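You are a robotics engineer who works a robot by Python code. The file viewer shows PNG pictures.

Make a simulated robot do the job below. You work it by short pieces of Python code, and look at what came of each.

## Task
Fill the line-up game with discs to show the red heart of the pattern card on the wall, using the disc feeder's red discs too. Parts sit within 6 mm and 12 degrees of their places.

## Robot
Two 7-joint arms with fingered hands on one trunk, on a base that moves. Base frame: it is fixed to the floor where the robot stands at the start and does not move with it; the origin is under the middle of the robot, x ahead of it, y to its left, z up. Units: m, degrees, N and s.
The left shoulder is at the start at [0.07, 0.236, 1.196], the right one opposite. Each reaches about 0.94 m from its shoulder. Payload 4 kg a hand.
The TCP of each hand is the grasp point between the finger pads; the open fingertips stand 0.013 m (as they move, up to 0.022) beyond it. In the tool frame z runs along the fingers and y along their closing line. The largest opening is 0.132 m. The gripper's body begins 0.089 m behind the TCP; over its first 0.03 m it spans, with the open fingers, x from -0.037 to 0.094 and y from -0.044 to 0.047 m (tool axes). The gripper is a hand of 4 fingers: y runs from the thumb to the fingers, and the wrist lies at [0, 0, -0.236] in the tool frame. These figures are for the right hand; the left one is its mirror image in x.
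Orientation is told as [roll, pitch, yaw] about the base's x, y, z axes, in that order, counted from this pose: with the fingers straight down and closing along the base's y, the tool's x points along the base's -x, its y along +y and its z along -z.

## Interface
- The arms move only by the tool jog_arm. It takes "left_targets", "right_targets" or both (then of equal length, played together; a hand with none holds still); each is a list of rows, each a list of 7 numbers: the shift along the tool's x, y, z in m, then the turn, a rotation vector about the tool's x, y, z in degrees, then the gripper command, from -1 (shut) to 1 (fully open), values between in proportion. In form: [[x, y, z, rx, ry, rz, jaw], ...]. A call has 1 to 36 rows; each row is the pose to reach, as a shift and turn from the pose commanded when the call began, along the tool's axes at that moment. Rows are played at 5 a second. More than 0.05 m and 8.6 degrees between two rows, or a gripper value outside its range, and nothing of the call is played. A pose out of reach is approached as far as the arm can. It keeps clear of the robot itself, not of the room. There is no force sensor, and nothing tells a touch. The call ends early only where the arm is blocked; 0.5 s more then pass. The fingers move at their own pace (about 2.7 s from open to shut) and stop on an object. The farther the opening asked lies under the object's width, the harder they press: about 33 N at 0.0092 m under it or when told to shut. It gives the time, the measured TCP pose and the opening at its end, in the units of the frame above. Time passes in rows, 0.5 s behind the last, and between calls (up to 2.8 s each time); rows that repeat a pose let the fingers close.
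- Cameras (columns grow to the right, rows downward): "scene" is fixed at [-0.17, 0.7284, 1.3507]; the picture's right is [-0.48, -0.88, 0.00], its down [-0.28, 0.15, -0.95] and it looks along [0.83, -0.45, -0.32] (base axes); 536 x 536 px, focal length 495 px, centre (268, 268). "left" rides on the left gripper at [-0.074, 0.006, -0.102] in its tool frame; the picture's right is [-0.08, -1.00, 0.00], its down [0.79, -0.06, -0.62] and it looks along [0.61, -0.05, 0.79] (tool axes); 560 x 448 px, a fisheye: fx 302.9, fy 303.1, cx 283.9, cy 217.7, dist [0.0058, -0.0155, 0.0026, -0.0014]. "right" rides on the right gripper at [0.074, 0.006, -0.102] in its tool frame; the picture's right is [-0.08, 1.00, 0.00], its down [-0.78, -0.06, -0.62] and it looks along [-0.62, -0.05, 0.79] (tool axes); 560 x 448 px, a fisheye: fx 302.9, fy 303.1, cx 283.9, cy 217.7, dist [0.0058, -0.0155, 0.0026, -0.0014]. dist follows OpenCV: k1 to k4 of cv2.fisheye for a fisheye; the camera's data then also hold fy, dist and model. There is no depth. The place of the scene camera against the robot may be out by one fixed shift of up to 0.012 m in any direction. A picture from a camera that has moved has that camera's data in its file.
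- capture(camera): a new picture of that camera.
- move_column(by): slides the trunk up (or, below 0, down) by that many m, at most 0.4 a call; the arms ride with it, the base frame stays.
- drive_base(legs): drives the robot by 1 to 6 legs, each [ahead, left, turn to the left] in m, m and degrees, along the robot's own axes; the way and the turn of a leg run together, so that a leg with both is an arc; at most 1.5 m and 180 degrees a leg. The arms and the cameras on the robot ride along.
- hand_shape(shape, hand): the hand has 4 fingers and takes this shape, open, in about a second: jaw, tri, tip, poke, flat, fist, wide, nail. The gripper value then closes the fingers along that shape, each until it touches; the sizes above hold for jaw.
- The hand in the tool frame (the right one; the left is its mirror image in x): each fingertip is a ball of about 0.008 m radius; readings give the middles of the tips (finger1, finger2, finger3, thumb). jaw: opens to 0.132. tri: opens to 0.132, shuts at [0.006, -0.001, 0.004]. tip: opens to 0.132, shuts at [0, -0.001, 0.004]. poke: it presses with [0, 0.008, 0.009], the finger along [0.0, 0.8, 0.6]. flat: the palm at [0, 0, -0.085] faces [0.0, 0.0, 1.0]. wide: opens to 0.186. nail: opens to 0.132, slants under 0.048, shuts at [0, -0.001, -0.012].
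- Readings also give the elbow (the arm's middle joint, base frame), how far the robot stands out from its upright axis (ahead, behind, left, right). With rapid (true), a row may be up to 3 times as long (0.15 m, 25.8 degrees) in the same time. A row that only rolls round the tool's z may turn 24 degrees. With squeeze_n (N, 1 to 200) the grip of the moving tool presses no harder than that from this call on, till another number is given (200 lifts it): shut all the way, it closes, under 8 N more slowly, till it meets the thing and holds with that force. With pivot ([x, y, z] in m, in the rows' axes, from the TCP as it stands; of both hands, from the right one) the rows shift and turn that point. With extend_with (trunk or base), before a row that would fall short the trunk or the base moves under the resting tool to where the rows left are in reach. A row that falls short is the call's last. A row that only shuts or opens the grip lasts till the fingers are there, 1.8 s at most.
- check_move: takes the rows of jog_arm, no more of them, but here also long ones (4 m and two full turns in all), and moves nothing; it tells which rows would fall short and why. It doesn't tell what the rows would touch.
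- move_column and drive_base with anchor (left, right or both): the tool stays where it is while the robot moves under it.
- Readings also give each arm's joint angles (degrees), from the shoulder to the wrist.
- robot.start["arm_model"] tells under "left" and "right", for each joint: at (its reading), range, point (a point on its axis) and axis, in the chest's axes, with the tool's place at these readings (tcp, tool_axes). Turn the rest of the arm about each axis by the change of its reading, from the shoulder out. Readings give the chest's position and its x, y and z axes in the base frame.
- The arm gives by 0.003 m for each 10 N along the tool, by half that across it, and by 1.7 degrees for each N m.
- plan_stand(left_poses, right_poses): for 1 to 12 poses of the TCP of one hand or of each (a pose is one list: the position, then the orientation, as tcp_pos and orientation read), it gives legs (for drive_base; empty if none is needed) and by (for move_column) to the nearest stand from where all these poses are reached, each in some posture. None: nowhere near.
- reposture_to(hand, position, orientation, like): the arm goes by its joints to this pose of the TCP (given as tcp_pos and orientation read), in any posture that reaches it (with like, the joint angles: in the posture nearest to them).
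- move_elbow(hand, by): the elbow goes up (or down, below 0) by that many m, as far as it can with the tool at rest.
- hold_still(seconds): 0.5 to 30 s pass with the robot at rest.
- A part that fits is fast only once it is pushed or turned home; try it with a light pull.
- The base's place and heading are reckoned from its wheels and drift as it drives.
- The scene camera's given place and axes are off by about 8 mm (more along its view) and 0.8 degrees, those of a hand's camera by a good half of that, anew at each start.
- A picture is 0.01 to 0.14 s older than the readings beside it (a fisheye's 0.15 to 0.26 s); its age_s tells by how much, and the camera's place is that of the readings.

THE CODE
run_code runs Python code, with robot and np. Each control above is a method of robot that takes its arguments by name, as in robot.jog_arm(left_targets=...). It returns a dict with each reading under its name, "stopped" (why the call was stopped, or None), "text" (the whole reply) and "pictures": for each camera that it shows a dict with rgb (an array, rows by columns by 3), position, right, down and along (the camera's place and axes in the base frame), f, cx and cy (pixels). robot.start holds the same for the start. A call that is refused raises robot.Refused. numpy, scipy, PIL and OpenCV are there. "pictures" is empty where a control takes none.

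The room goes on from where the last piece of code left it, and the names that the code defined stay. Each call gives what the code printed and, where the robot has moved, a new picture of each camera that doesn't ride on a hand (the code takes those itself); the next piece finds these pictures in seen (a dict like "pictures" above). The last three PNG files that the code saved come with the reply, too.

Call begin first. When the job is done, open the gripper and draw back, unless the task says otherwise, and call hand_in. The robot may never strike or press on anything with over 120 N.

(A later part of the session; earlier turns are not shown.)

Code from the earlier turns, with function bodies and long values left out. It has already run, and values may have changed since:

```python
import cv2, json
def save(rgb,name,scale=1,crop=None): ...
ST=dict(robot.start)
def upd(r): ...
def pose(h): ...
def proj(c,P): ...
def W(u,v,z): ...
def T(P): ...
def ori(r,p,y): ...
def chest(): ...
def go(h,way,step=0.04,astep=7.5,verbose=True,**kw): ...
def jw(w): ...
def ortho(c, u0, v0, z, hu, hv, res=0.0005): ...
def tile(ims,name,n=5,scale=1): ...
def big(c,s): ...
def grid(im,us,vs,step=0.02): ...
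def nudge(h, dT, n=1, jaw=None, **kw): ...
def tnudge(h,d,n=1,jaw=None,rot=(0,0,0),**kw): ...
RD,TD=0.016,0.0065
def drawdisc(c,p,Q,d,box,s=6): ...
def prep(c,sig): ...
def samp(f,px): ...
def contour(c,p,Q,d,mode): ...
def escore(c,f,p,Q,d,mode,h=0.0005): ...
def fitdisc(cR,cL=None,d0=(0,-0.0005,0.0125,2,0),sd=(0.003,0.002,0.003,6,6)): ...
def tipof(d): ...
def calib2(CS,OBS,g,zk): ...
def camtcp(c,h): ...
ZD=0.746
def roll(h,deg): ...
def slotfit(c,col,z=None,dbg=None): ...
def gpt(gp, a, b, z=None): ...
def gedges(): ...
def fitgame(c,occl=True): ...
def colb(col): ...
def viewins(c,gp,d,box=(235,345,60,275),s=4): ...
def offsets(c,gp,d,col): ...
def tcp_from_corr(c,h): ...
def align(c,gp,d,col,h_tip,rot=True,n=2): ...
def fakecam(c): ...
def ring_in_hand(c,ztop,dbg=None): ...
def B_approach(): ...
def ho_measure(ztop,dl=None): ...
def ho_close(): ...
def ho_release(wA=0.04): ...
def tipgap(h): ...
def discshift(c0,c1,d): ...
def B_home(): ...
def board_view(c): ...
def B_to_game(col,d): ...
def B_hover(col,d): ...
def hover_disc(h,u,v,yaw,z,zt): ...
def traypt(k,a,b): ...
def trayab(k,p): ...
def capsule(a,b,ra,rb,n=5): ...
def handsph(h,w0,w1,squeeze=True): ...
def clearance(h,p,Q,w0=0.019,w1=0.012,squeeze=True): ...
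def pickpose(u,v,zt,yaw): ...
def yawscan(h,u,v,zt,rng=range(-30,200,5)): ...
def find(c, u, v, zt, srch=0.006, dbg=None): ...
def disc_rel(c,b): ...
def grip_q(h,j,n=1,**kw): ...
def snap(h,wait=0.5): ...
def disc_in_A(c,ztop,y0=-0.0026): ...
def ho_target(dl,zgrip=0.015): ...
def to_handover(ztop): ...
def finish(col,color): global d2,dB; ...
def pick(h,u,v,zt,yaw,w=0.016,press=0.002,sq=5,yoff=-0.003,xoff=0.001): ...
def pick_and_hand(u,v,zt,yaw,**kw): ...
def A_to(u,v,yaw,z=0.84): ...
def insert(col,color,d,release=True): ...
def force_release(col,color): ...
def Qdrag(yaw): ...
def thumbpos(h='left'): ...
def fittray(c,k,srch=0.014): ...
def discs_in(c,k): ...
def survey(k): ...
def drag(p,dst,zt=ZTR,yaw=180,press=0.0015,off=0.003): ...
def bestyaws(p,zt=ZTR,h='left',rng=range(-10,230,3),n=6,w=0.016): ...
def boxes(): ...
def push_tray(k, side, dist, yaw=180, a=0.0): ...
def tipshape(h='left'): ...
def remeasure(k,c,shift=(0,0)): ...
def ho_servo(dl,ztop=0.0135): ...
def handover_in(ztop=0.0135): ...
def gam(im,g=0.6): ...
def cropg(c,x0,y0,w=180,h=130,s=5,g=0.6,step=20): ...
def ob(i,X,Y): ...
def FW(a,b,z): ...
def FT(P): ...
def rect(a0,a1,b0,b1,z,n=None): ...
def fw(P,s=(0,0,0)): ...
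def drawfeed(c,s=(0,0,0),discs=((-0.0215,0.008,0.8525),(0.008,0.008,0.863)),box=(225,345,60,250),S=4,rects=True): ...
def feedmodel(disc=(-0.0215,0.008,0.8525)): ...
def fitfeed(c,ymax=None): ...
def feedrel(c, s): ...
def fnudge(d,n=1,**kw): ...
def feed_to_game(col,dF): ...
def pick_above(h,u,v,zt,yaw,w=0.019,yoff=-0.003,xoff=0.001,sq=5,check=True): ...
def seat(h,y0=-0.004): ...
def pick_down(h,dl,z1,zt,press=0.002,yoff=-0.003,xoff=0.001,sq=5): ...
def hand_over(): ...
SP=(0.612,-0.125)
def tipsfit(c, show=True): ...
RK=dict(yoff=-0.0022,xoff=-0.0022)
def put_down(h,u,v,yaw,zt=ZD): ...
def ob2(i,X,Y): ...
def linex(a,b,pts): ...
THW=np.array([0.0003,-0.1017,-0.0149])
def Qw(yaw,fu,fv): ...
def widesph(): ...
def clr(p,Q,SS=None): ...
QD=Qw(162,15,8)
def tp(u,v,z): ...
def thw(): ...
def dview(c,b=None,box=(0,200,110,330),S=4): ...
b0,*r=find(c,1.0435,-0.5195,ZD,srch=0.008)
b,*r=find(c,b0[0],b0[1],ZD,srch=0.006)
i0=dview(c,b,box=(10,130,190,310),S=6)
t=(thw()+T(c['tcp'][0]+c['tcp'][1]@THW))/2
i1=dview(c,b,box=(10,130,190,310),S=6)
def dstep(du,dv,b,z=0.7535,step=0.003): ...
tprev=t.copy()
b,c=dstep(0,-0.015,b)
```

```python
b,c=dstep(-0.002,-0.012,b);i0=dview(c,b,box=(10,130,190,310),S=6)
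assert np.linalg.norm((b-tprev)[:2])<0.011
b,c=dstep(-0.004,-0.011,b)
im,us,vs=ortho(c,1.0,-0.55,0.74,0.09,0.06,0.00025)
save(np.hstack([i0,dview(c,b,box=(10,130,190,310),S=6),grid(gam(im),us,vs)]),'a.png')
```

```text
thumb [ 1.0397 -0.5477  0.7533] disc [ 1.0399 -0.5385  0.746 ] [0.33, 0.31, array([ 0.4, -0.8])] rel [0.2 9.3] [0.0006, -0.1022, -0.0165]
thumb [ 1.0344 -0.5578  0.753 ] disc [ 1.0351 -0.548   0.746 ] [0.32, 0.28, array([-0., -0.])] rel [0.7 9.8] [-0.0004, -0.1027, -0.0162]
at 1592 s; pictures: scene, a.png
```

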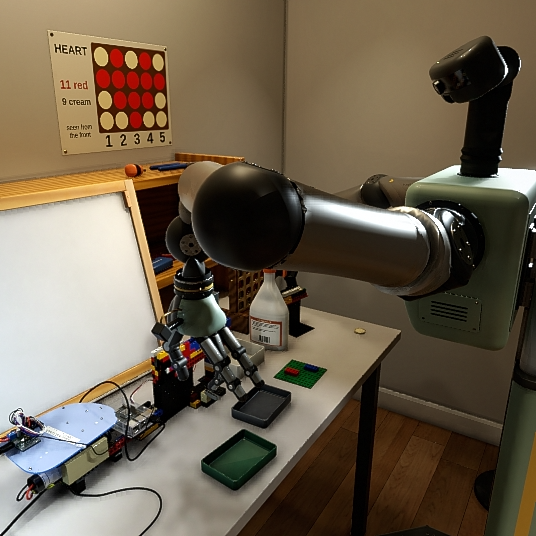

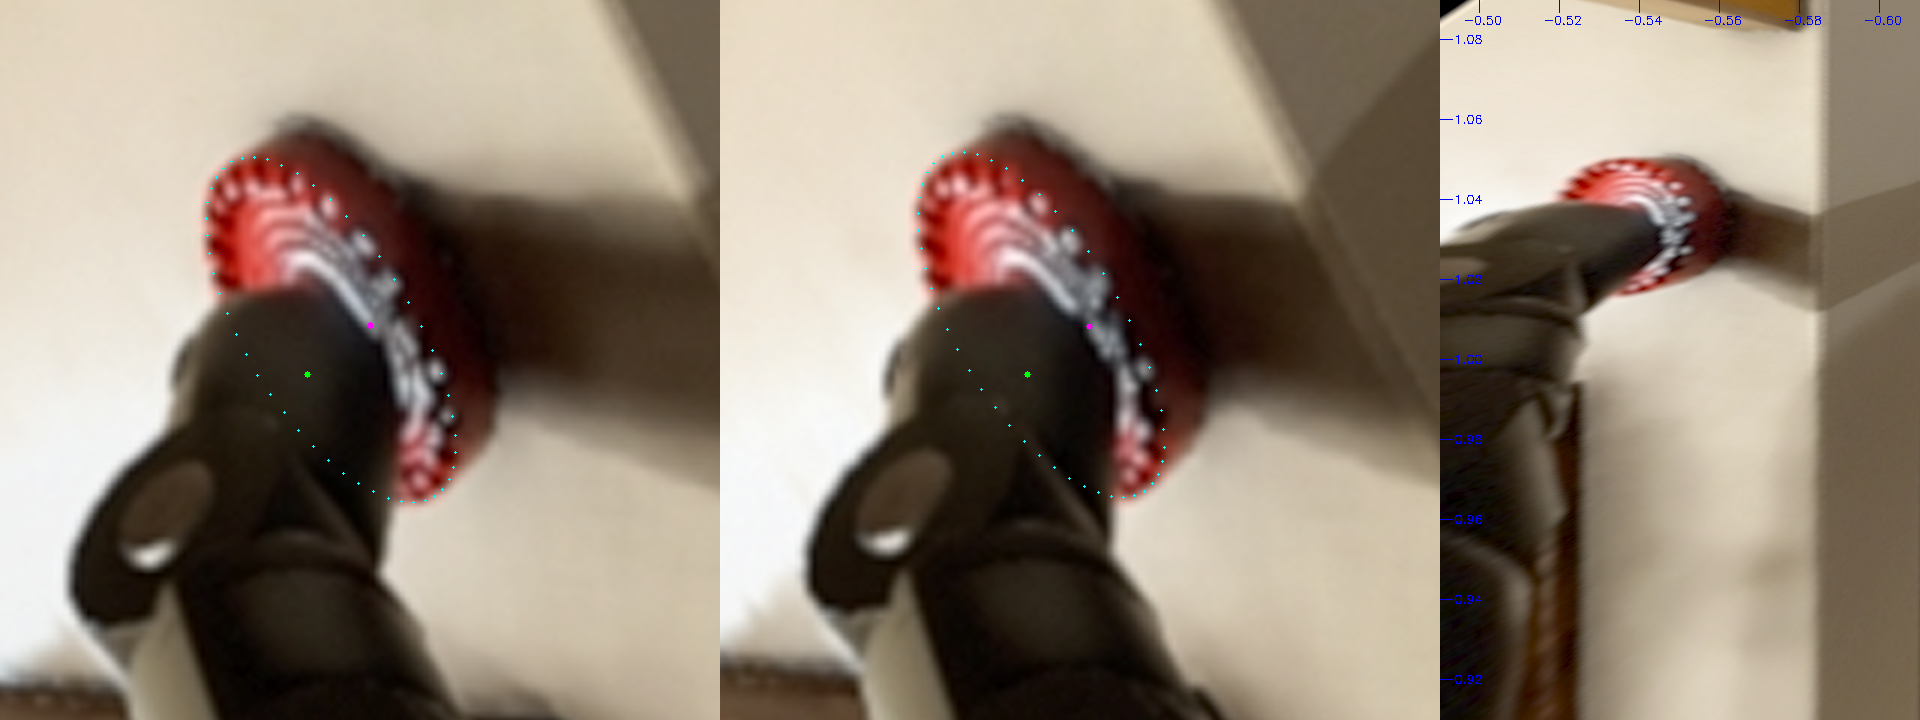

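```python
ims=[]
for du in(-0.015,-0.025,-0.03,-0.035):
    b,c=dstep(du,float(np.clip(-0.5575-tprev[1],-0.003,0.003)),b)
    im,us,vs=ortho(c,tprev[0]-0.02,-0.55,0.74,0.07,0.055,0.00025);ims.append(grid(gam(im),us,vs))
    if np.linalg.norm((b-tprev)[:2])>0.0125: print('slipping');break
tile(ims,'a.png',4)
```

```text
thumb [ 1.0221 -0.5584  0.7534] disc [ 1.0226 -0.5486  0.746 ] [0.32, 0.33, array([ 0.3, -0.7])] rel [0.5 9.8] [0.0004, -0.1025, -0.0179]
thumb [ 0.9968 -0.5573  0.7543] disc [ 0.9978 -0.5448  0.746 ] [0.31, 0.19, array([ 0.4, -1.4])] rel [ 1.  12.4] [0.0004, -0.1025, -0.0179]
thumb [ 0.9666 -0.559   0.7532] disc [ 0.9681 -0.5479  0.746 ] [0.29, 0.18, array([-0.3, -0.4])] rel [ 1.5 11.1] [0.0005, -0.1035, -0.0173]
thumb [ 0.9307 -0.5579  0.7546] disc [ 0.9337 -0.5429  0.746 ] [0.28, 0.29, array([ 0.2, -0.4])] rel [ 3.  14.9] [0.0004, -0.1028, -0.0158]
slipping
at 1604 s; pictures: scene, a.png
```

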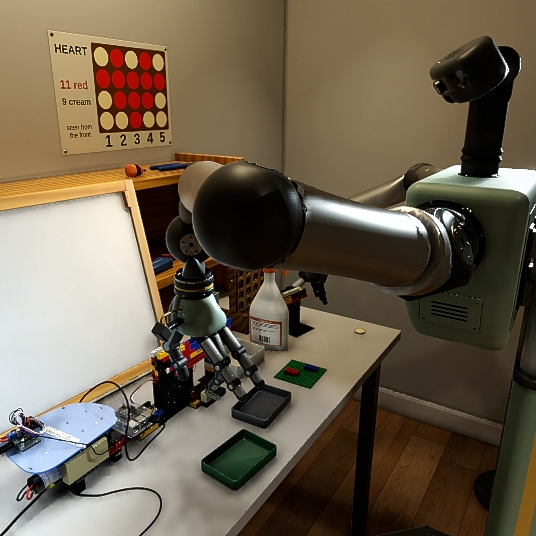

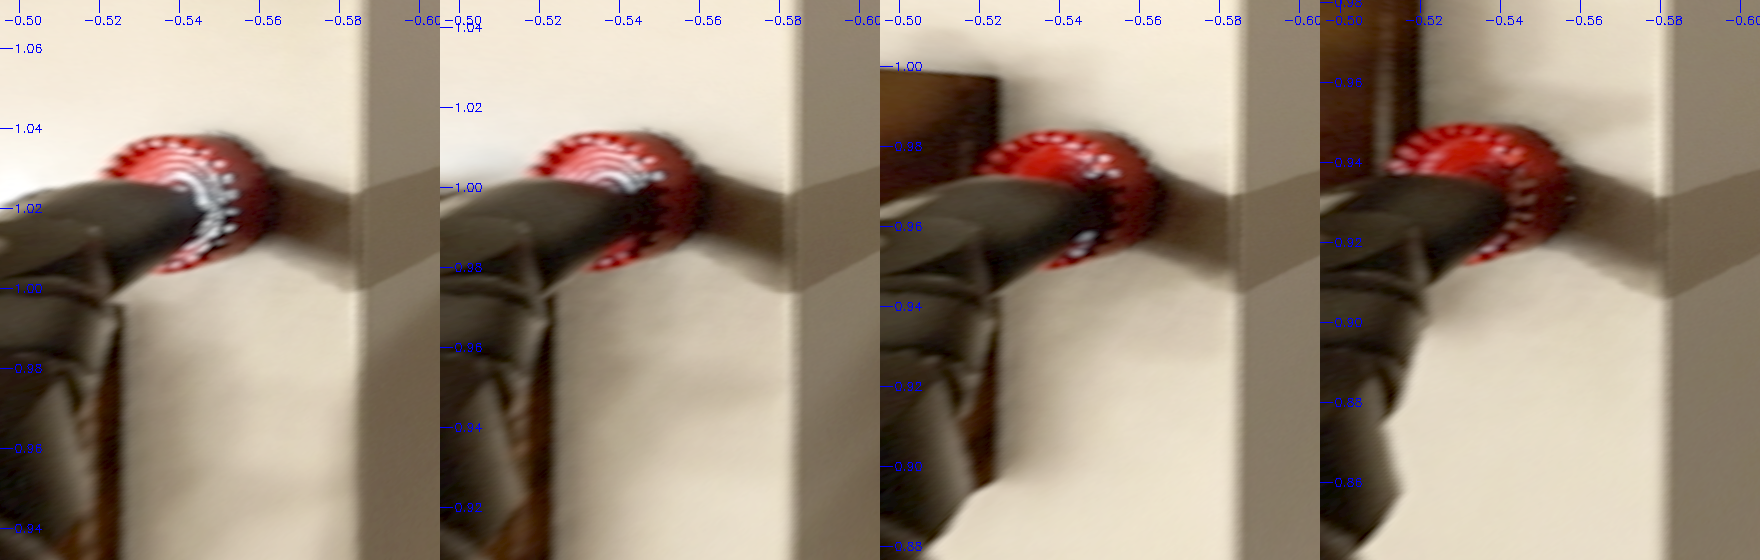

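```python
ims=[dview(c,b,box=(10,130,190,310),S=5)]
for du,dv in((-0.03,0.0005),(-0.035,0.001)):
    b,c=dstep(du,dv,b);ims.append(dview(c,b,box=(10,130,190,310),S=5))
    if abs((b-tprev)[0])>0.011 or abs((b-tprev)[1])>0.017: print('slipping');break
tile(ims,'a.png',3)
```

```text
thumb [ 0.9012 -0.557   0.7535] disc [ 0.9036 -0.5458  0.746 ] [0.3, 0.21, array([-0.1, -2.5])] rel [ 2.3 11.2] [-0.0002, -0.1035, -0.0172]
thumb [ 0.8661 -0.5556  0.7529] disc [ 0.8693 -0.5469  0.746 ] [0.33, 0.23, array([ 0.1, -1.3])] rel [3.1 8.7] [0.0005, -0.1021, -0.0155]
at 1610 s; pictures: scene, a.png
```

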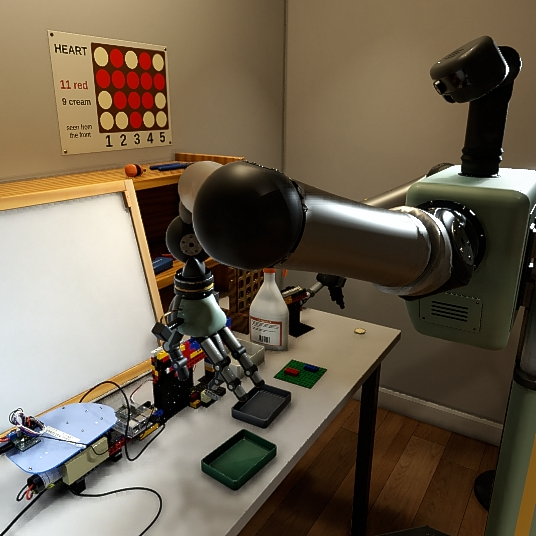

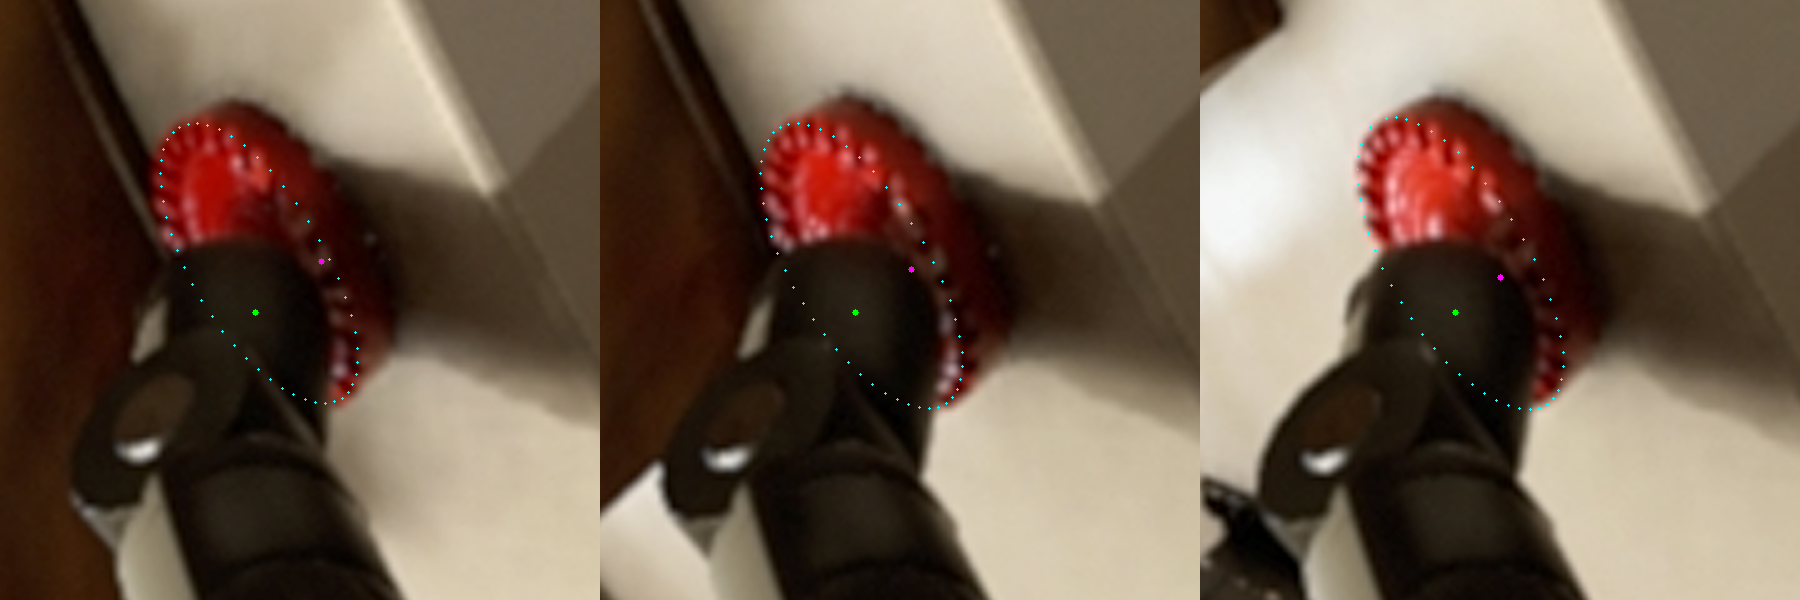

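```python
ims=[]
for du,dv in((-0.045,0.005),(-0.05,0.007),(-0.05,0.008)):
    b,c=dstep(du,dv,b,step=0.004);ims.append(dview(c,b,box=(10,130,190,310),S=4))
    if abs((b-tprev)[0])>0.0125 or abs((b-tprev)[1])>0.017: print('slipping');break
nudge('right',[0,0,0.006],n=3);nudge('right',[0,0,0.03],n=3)
c=snap('right');b,*r=find(c,b[0],b[1],ZD,srch=0.007);print(b,r,np.round(ST['right_joint angles']))
ims.append(dview(c,b,box=(30,150,130,250),S=4));tile(ims,'a.png',4)
```

```text
thumb [ 0.8203 -0.5503  0.753 ] disc [ 0.8233 -0.5396  0.746 ] [0.33, 0.24, array([ 0.1, -1.2])] rel [ 3.  10.7] [-0.0005, -0.1026, -0.0169]
thumb [ 0.7718 -0.5415  0.7531] disc [ 0.7738 -0.5324  0.746 ] [0.32, 0.22, array([ 0.3, -1. ])] rel [2.  9.1] [-0.0005, -0.1029, -0.0167]
thumb [ 0.721  -0.5362  0.7526] disc [ 0.7241 -0.5269  0.746 ] [0.32, 0.2, array([ 0.3, -1.5])] rel [3.1 9.3] [0.0001, -0.1016, -0.0175]
[ 0.7238 -0.5269  0.746 ] [0.43, 0.41, array([ 0.2, -1.7])] [  97.   93. -116.  122.  -56.   -9. -139.]
at 1623 s; pictures: scene, a.png
```

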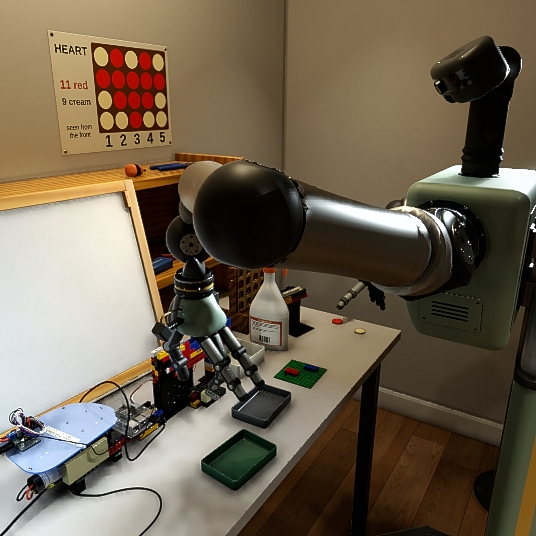

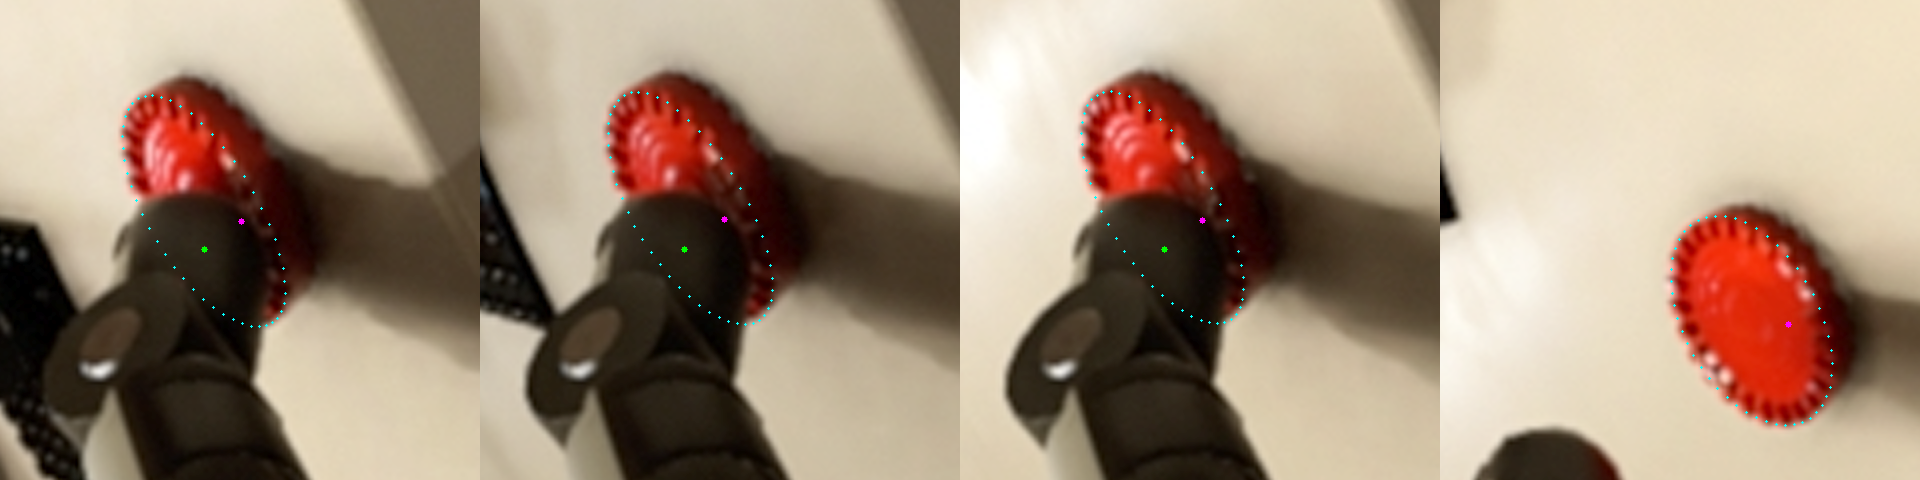

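```python
RB=np.array([0.724,-0.529])
r=upd(robot.move_column(by=float(1.35-chest()[0][2])));print(r['stopped'],T(chest()[0]),T(pose('left')[0]),T(pose('right')[0]))
tipshape('right')
go('left',[(W(0.63,0.15,0.90),ori(0,0,90),jw(0.044))])
go('right',[(W(0.70,-0.60,0.95),ori(0,0,150),jw(0.044))],verbose=False);roll('right',120)
go('right',[(W(0.70,-0.54,0.90),ori(0,0,30))])
print(bestyaws(RB,zt=ZD,h='right',w=0.02,rng=range(0,100,10),n=10));print(T(chest()[0]))
```

```text
None [ 0.2988 -0.2068  1.3483] [0.682  0.1658 1.1236] [ 0.6968 -0.63    0.9547]
left T [0.6325 0.1523 0.8989] [ 0.   0.  90.1] err [ 2.5  2.3 -1.1] 0.1 w 0.0435 q [  96   76 -126  128  -64  -17  -42] t 1632.0
right T [ 0.6986 -0.539   0.8995] [-0.2  0.  30.2] err [-1.4  1.  -0.5] 0.3 w 0.0444 q [  80   65 -104  117  -71  -14   19] t 1635.5
[(20, 0.0226, 'feeder', 'body'), (90, 0.0217, 'feeder', 'body'), (10, 0.0195, 'feeder', 'idle'), (30, 0.0152, 'feeder', 'body'), (80, 0.0131, 'feeder', 'body'), (40, 0.0091, 'feeder', 'body'), (0, 0.0081, 'feeder', 'idle'), (70, 0.0064, 'feeder', 'body'), (50, 0.0043, 'feeder', 'body'), (60, 0.003, 'feeder', 'body')]
[ 0.2989 -0.2061  1.3435]
at 1635 s; pictures: scene
```

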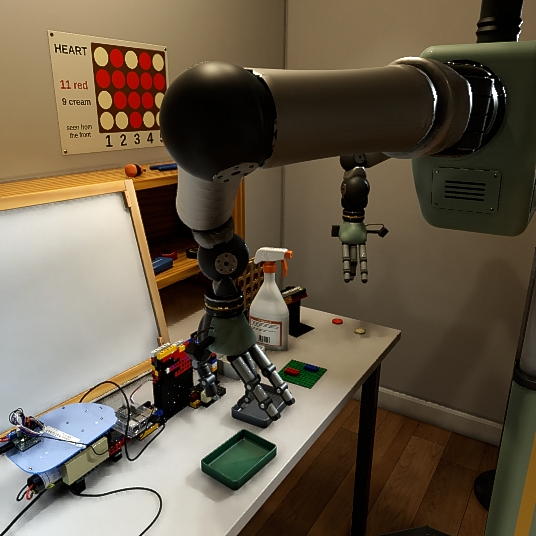

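```python
dl,z1,im=pick_above('right',*RB,ZD,20,w=0.02,**RK);save(im,'a.png',0.8)
```

```text
clearance (0.0226, 'feeder', 'body')
far [ 0.7247 -0.5285  0.746 ] [0.44, 0.46, array([-1.4, -0.2])]
near [ 0.7239 -0.5279  0.746 ] [0.42, 0.49, array([-1.4, -0.3])] in tool [ 0.0014 -0.0024  0.0356]
above [-0.0015 -0.0044  0.0212] 39.8 z 0.764 w 0.0197 [[-0.0001, 0.0177, 0.0052], [0.0007, -0.0196, 0.0036]]
at 1641 s; pictures: scene, a.png
```

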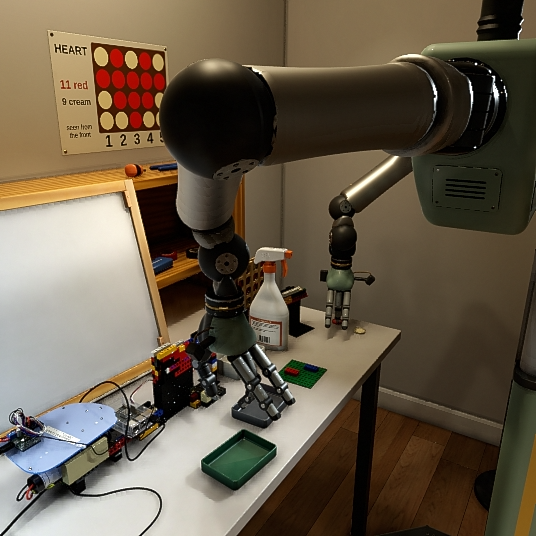

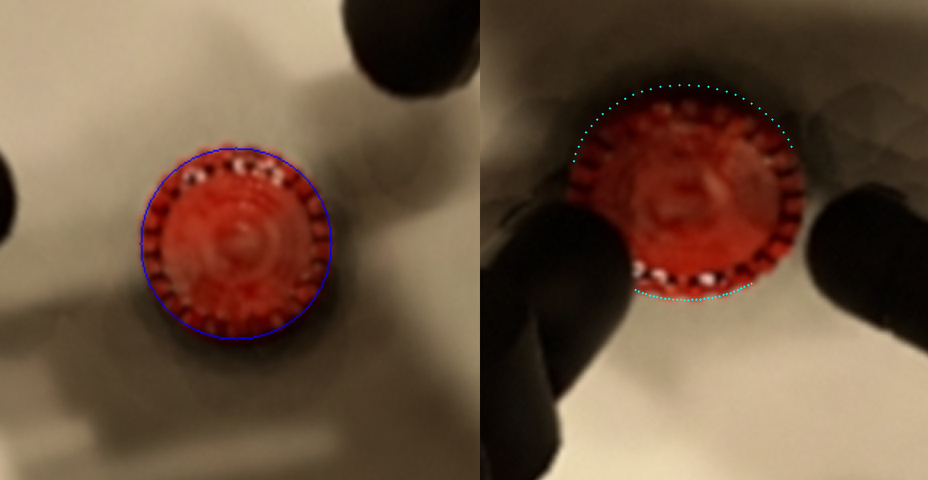

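```python
im=pick_down('right',dl,z1,ZD,**RK);save(im,'a.png',0.7)
```

```text
down z 0.7587 0.7582 w 0.0196 [-0.0037 -0.0024  0.017 ]
closed 0.0303
seat [-0.003  -0.0015  0.0168] 37.0 gap 0.0303 finger rel 0.0159 thumb rel -0.0144
seat [-0.003  -0.0015  0.0168] 36.7 gap 0.0303 finger rel 0.0159 thumb rel -0.0144
at 1649 s; pictures: scene, a.png
```

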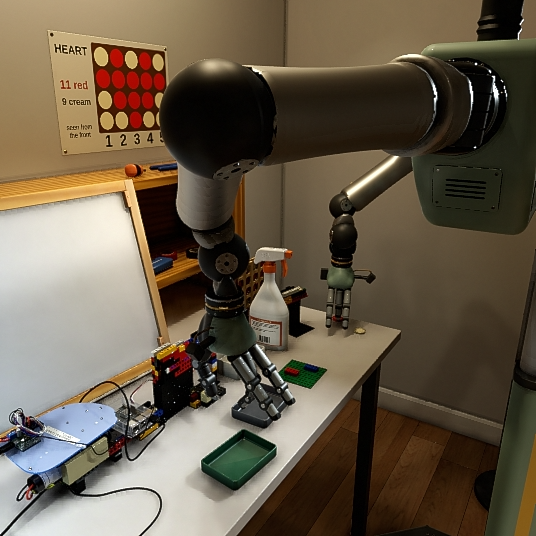

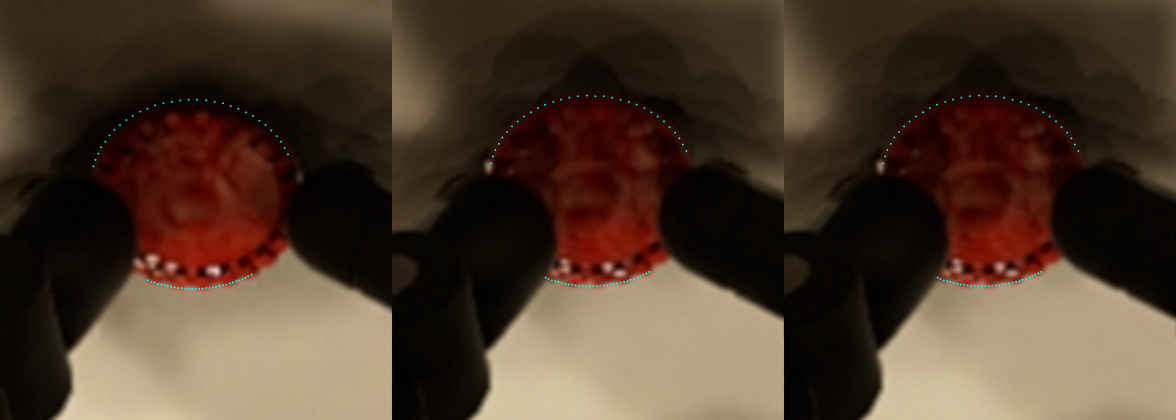

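```python
def carry_to_spot():
    t=T(pose('right')[0])
    go('right',[(W(t[0],t[1],0.785),None),(W(0.655,-0.47,0.785),ori(0,0,45)),(W(0.63,-0.39,0.785),ori(0,0,70)),(W(0.615,-0.28,0.785),None),(W(0.612,-0.16,0.785),ori(0,0,70)),(W(*SP,0.78),None)],step=0.015,astep=5)
    assert tipgap('right')>0.028
    b,im=put_down('right',*SP,70);save(im,'a.png')
    go('right',[(W(0.62,-0.2,0.90),None),(W(0.64,-0.40,0.98),ori(0,0,40)),(W(0.68,-0.45,1.0),ori(0,0,0))]);return b
b=carry_to_spot()
```

```text
right T [ 0.6135 -0.1241  0.7788] [-0.1  0.4 70.1] err [ 1.5  0.9 -1.2] 0.4 w 0.0127 q [  65   -5 -112   88  -70  -25   23] t 1657.1
put [ 0.6128 -0.1264  0.7605] 0.0303 0.0303
lies at [ 0.6175 -0.125   0.746 ] [0.47, 0.29, array([-0.5, -1.5])]
right T [ 0.6806 -0.4498  1.0033] [-0.   0.3  0.4] err [0.6 0.2 3.3] 0.5 w 0.0236 q [ 105   53 -115  132  -75   -2   76] t 1667.3
at 1667 s; pictures: scene, a.png
```

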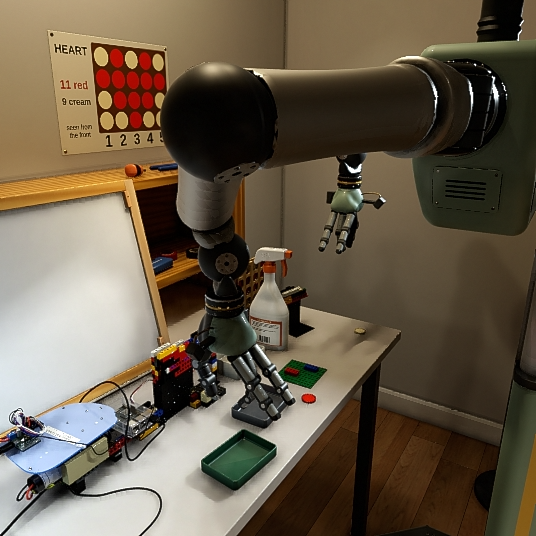

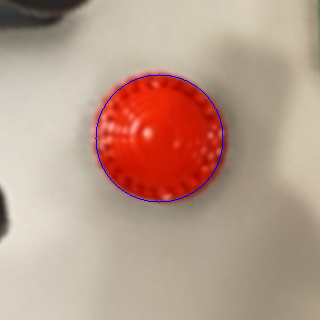

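```python
go('left',[(W(0.62,-0.06,0.86),ori(0,0,75),jw(0.044))],verbose=False)
dl,z1,im0=pick_above('left',0.618,-0.124,ZD,70,w=0.0195)
assert abs(dl[0]-0.001)<0.003 and abs(dl[1]+0.003)<0.003
im=pick_down('left',dl,z1,ZD);save(im,'a.png',0.7)
```

```text
clearance (0.019, 'trayr', 'thumb')
far [ 0.6178 -0.1248  0.746 ] [0.44, 0.34, array([0.4, 1.4])]
near [ 0.6172 -0.1236  0.746 ] [0.4, 0.38, array([0.6, 1.5])] in tool [-0.0023 -0.0025  0.0344]
above [ 0.002  -0.0037  0.0215] 39.1 z 0.7642 w 0.0204 [[-0.0004, 0.0185, 0.0049], [-0.0004, -0.0185, 0.0026]]
down z 0.7583 0.7589 w 0.0204 [ 0.003  -0.0027  0.017 ]
closed 0.0307
seat [ 0.0023 -0.0027  0.0168] 37.9 gap 0.0307 finger rel 0.0176 thumb rel -0.0131
seat [ 0.0023 -0.0027  0.0168] 37.6 gap 0.0307 finger rel 0.0176 thumb rel -0.0131
at 1684 s; pictures: scene, a.png
```

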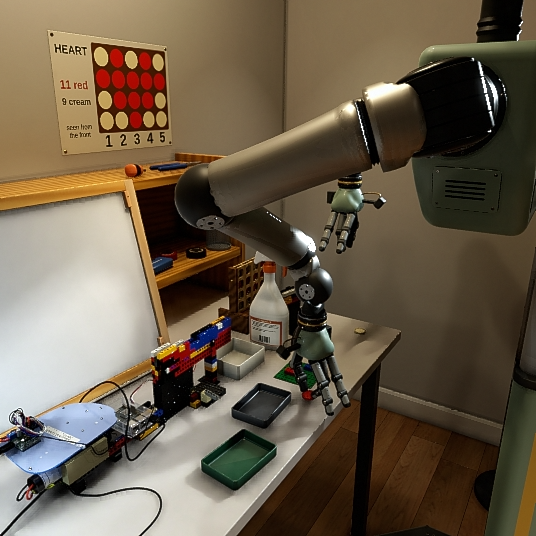

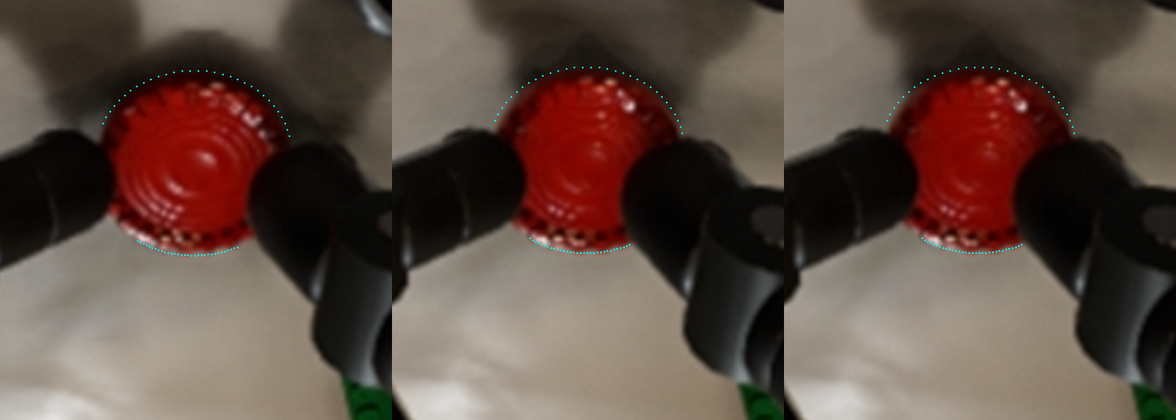

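```python
def regrip(h,zt,w=0.0195,**kw):
    z=pose(h)[0][2];tnudge(h,[0,0,z-(zt+0.0138)],n=3)
    grip_q(h,jw(w),n=2);tnudge(h,[0,0,-0.0045],n=2)
    yoff=kw.get('yoff',-0.003)
    ca=snap(h);z1=(ca['tcp'][0][2]+pose(h)[0][2])/2
    dl,sv,im=disc_in_A(ca,z1-zt,y0=yoff);print('above',dl,round(sv,1),round(z1,4),ST[h+'_width'])
    return pick_down(h,dl,z1,zt,**kw)
im=regrip('left',ZD,xoff=0.0003);save(im,'a.png',0.7)
```

```text
above [ 0.0025 -0.0055  0.0209] 40.4 0.7637 0.021
down z 0.7598 0.7585 w 0.0209 [ 0.0015 -0.0037  0.017 ]
closed 0.0308
seat [ 0.001  -0.0025  0.0168] 37.4 gap 0.0308 finger rel 0.0172 thumb rel -0.0136
seat [ 0.0008 -0.0027  0.0168] 37.4 gap 0.0308 finger rel 0.0174 thumb rel -0.0134
at 1696 s; pictures: scene, a.png
```

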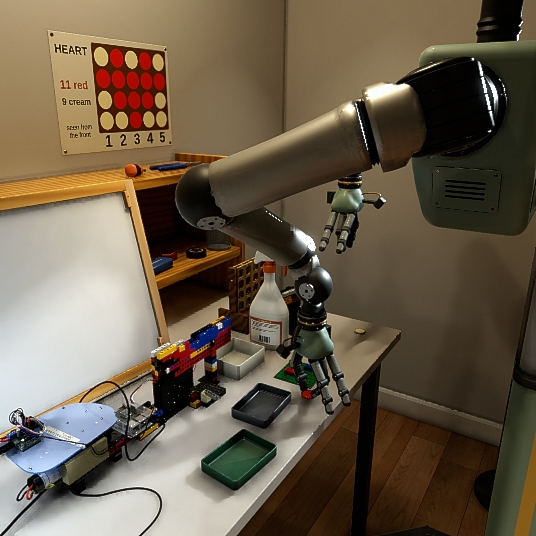

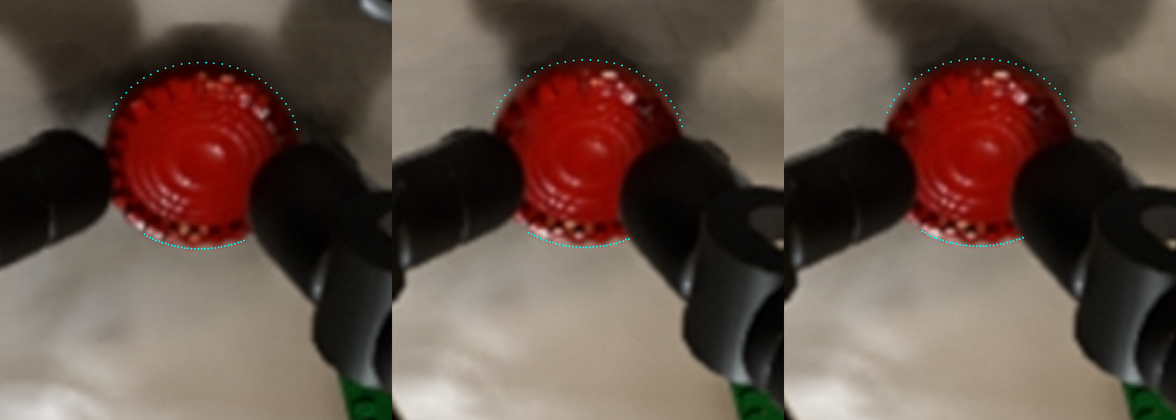

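```python
hand_over()
```

```text
left T [ 0.6594 -0.1087  0.8917] [ 0.  44.7 89.9] err [-0.6 -0.5 -0.1] 0.3 w 0.0125 q [  68   63 -111  120  -24    3  -47] t 1699.9
right T [ 0.6611 -0.1503  0.9125] [-44.9  -0.1 180. ] err [1.1 1.5 0.7] 0.1 w 0.0182 q [  75   36 -115  118  -20  -11 -117] t 1705.4
in A [ 0.0018 -0.0026  0.0168] pred in B [-0.0015  0.0009  0.0416] fit [-0.0011  0.0019  0.0421  0.1742  0.7358] 56
in A [ 0.0018 -0.0026  0.0168] pred in B [-0.0014  0.001   0.0416] fit [-0.0011  0.0019  0.042   0.1253  1.0751] 58
in A [ 0.0018 -0.0026  0.0168] pred in B [0.0002 0.0015 0.0258] fit [0.0011 0.0017 0.0268 0.325  0.4293] 61
in A [ 0.0018 -0.0026  0.0168] pred in B [0.0001 0.0016 0.026 ] fit [0.001  0.0017 0.0269 0.3716 0.3316] 62
in A [ 0.0018 -0.0026  0.0168] pred in B [0.0015 0.0028 0.0138] fit [ 0.0014  0.002   0.0144 -0.0093  0.9379] 58
grip -1 0.0035 [[0.0225, 0.0872, -0.0002], [0.0001, 0.0088, 0.0052], [-0.0229, 0.0899, -0.0019], [-0.0003, -0.0105, 0.0031]] None
B width 0.0035 A width 0.0125
0.0193
at 1712 s; pictures: scene, b.png
```

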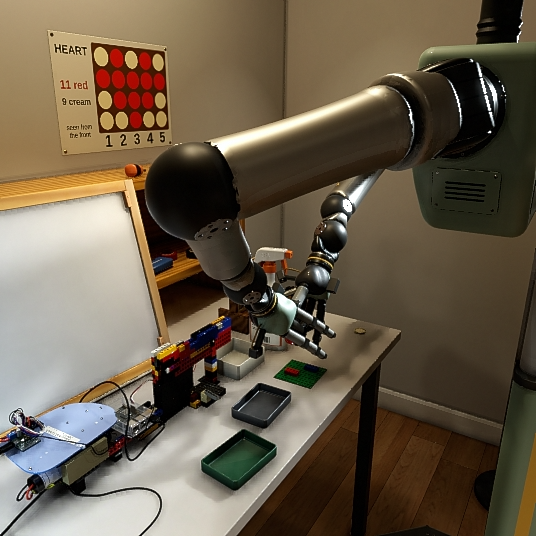

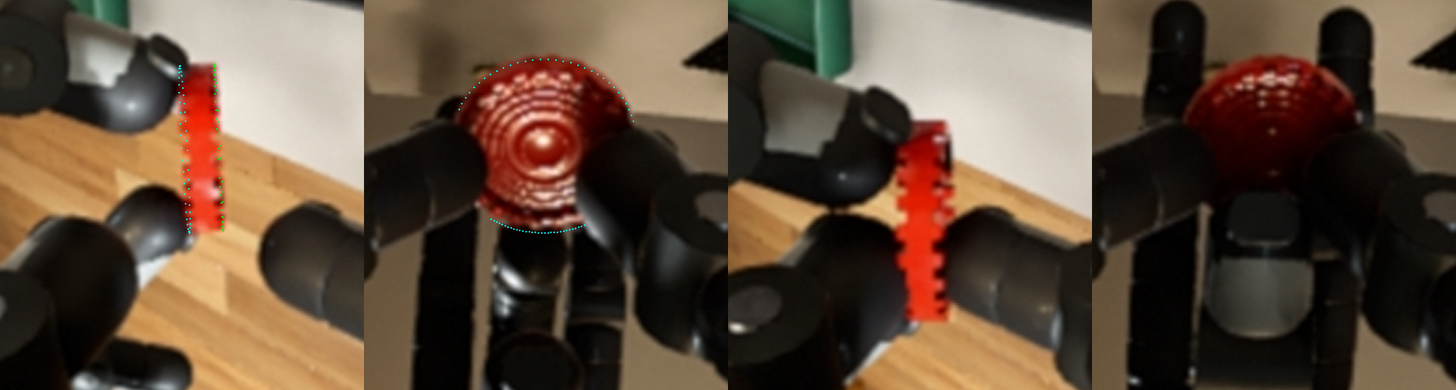

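```python
ok=finish(2,'r')
```

```text
grip -0.394 0.0409 [[-0.0232, 0.1013, -0.0097], [-0.0009, 0.0278, 0.0049], [0.0225, 0.1006, -0.0113], [0.0003, -0.0286, 0.003]] None
held [-0.0006  0.0005  0.0164  0.6561  1.822 ] 76 [ 0.     -0.0006] 0.0035
refit [-0.0008 -0.0005  0.0168  5.7066  0.4252] 52 tip [-0.0007 -0.0021  0.0327]
right T [ 0.948  -0.3836  0.9752] [  0.3   0.3 -90.6] err [-2.9  2.2  0.8] 0.0 w 0.0042 q [  98   16 -120   63  -68   19  138] t 1725.9
hover [ 0.9505 -0.4217 -0.9995] [-3.9  1.3 15.9] [-5.5 -0. ]
above [ 0.  -1.5  2.5] [0.1 0. ]
above [ 0.9 -0.6  1.4] [-0.  0.]
above [-1.1  0.5  3.1] [0. 0.]
above [-0.4  0.2  3.1] [0. 0.]
tip in [ 0.6 -1.1 -4.4] (0.92, 0.0, 0.0)
in [ -0.4   0.7 -10.3] [0. 0.] shift (0.89, 0.0, 0.0)
{1: ['c', 'c', 'r'], 2: ['c', 'r', 'r', 'r'], 3: ['r', 'r', 'r', 'c'], 4: ['c', 'r', 'r', 'r'], 5: ['c', 'c', 'r', 'c']}
at 1741 s; pictures: scene, b.png, c.png
```

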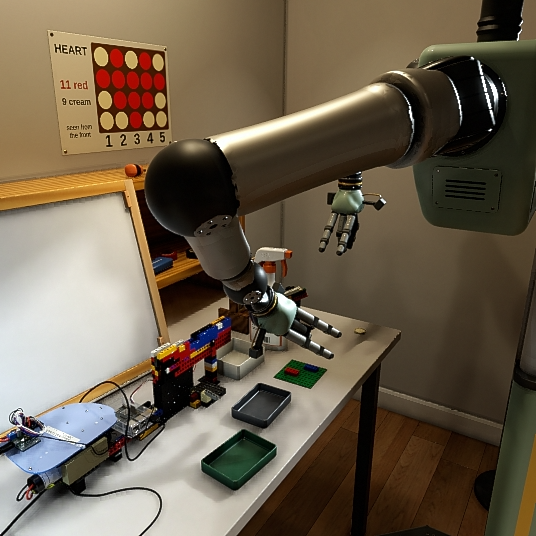

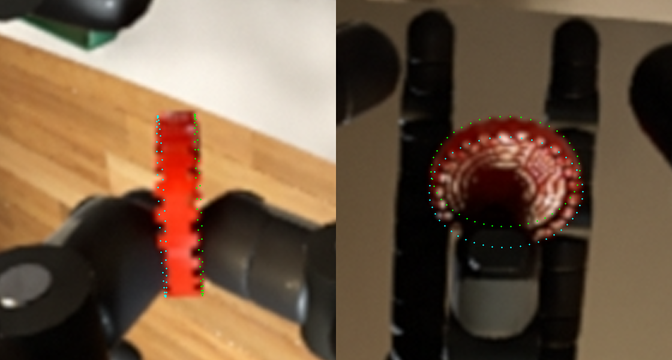

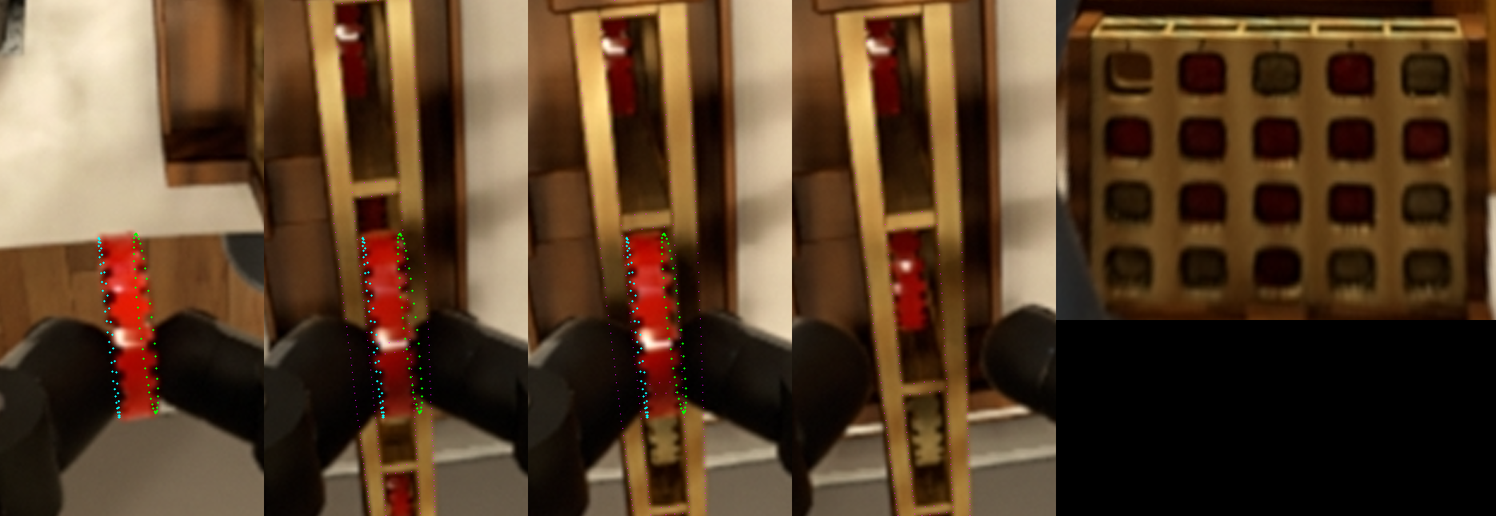

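```python
go('left',[(W(0.655,-0.03,0.88),ori(0,0,90),jw(0.044)),(W(0.63,0.15,0.90),ori(0,0,90))],verbose=False)
go('right',[(W(0.645,-0.50,0.90),ori(0,0,70),jw(0.044))])
dl,z1,im=pick_above('right',0.644,-0.503,ZD,70,w=0.02,**RK);save(im,'a.png')
```

```text
right T [ 0.6431 -0.5005  0.9001] [ 0.2 -0.2 70.1] err [-1.9 -0.5  0.1] 0.3 w 0.0435 q [  94   62 -125  129  -64  -17   -8] t 1746.6
clearance (0.0795, 'feeder', 'body')
far [ 0.6444 -0.5017  0.746 ] [0.26, 0.5, array([-1. , -2.7])]
near [ 0.6452 -0.501   0.746 ] [0.25, 0.51, array([-1.3, -2.9])] in tool [-0.0002 -0.0021  0.0364]
above [-0.0035 -0.0004  0.0229] 13.4 z 0.7657 w 0.0209 [[-0.0001, 0.0178, 0.0062], [-0.0007, -0.0198, 0.004]]
at 1753 s; pictures: scene, a.png
```

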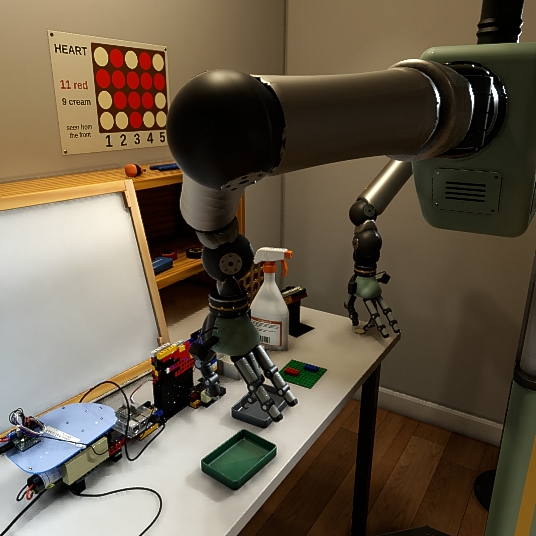

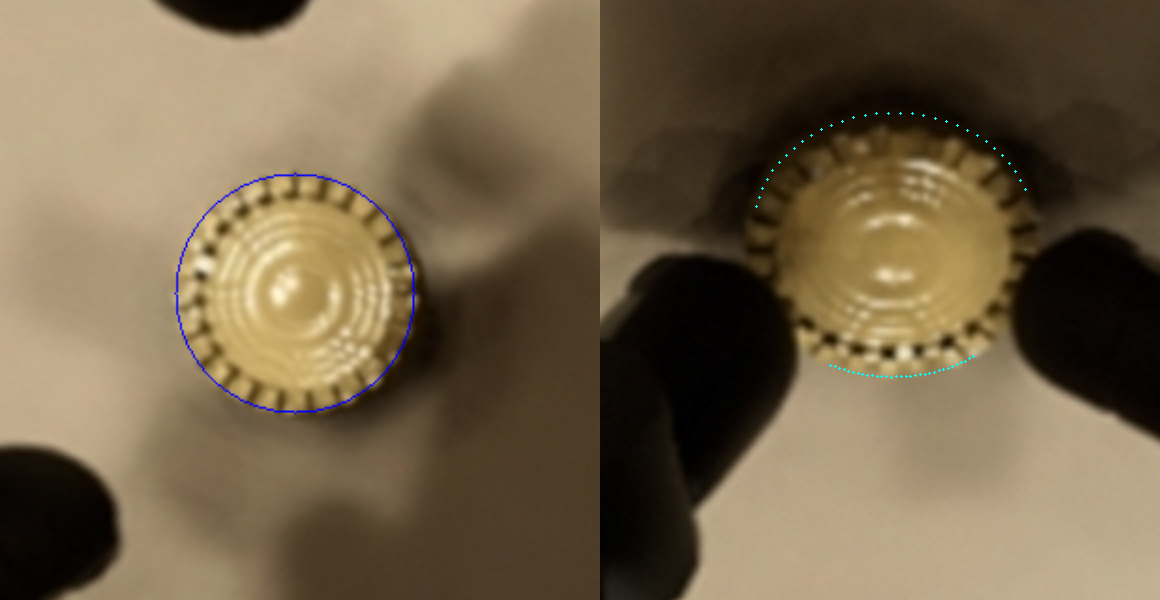

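```python
im=pick_down('right',dl+[0,-0.0003,0],z1,ZD,**RK);save(im,'a.png',0.7)
```

```text
down z 0.7587 0.7579 w 0.0189 [-0.002  -0.0014  0.017 ]
closed 0.0312
seat [-0.0012 -0.0015  0.0168] 10.5 gap 0.0324 finger rel 0.0176 thumb rel -0.0148
seat [-0.0012 -0.0015  0.0168] 10.8 gap 0.0324 finger rel 0.0176 thumb rel -0.0148
at 1761 s; pictures: scene, a.png
```

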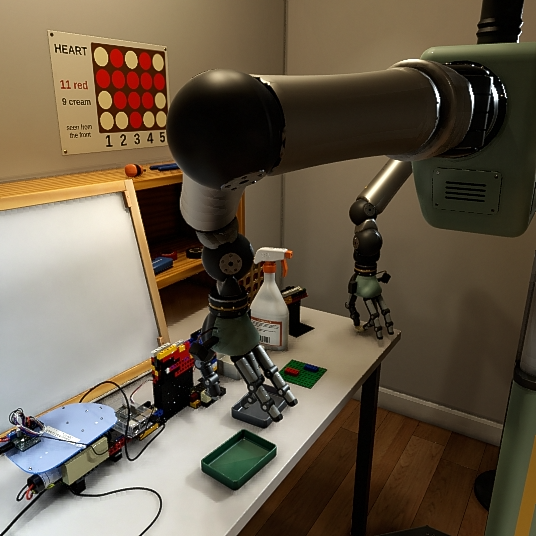

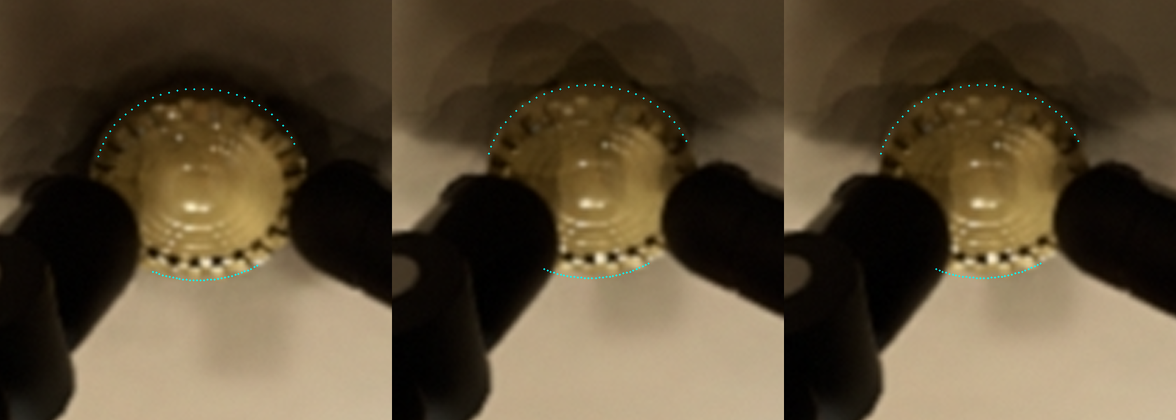

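```python
t=T(pose('right')[0])
go('right',[(W(t[0]+0.003,t[1]+0.01,0.776),None),(W(0.64,-0.39,0.778),None),(W(0.625,-0.31,0.782),None)],step=0.012,astep=5)
dl,im1=seat('right');assert tipgap('right')>0.028
go('right',[(W(0.615,-0.28,0.785),None),(W(0.612,-0.16,0.785),ori(0,0,70)),(W(*SP,0.78),None)],step=0.015,astep=5)
assert tipgap('right')>0.028
b,im=put_down('right',*SP,70);save(im,'a.png')
go('right',[(W(0.62,-0.2,0.90),None),(W(0.64,-0.40,0.98),ori(0,0,40)),(W(0.68,-0.45,1.0),ori(0,0,0))])
```

```text
right T [ 0.6269 -0.3082  0.7812] [-0.2  0.1 70. ] err [ 1.9  1.8 -0.8] 0.0 w 0.0141 q [  70   24 -116  110  -63  -30   13] t 1765.1
seat [-0.0005 -0.0015  0.0168] 15.1 gap 0.0324 finger rel 0.0176 thumb rel -0.0148
right T [ 0.6123 -0.126   0.7825] [ 0.2 -0.1 70. ] err [ 0.3 -1.   2.5] 0.2 w 0.0141 q [  66   -5 -112   90  -70  -24   24] t 1769.3
put [ 0.6116 -0.1249  0.7595] 0.0324 0.0324
lies at [ 0.6209 -0.1264  0.746 ] [0.16, 0.34, array([1.5, 0.4])]
right T [ 0.6776 -0.4524  0.9995] [ 0.3  0.2 -0.1] err [-2.4 -2.4 -0.5] 0.4 w 0.0258 q [ 107   53 -118  132  -73   -2   76] t 1778.8
at 1779 s; pictures: scene, a.png
```

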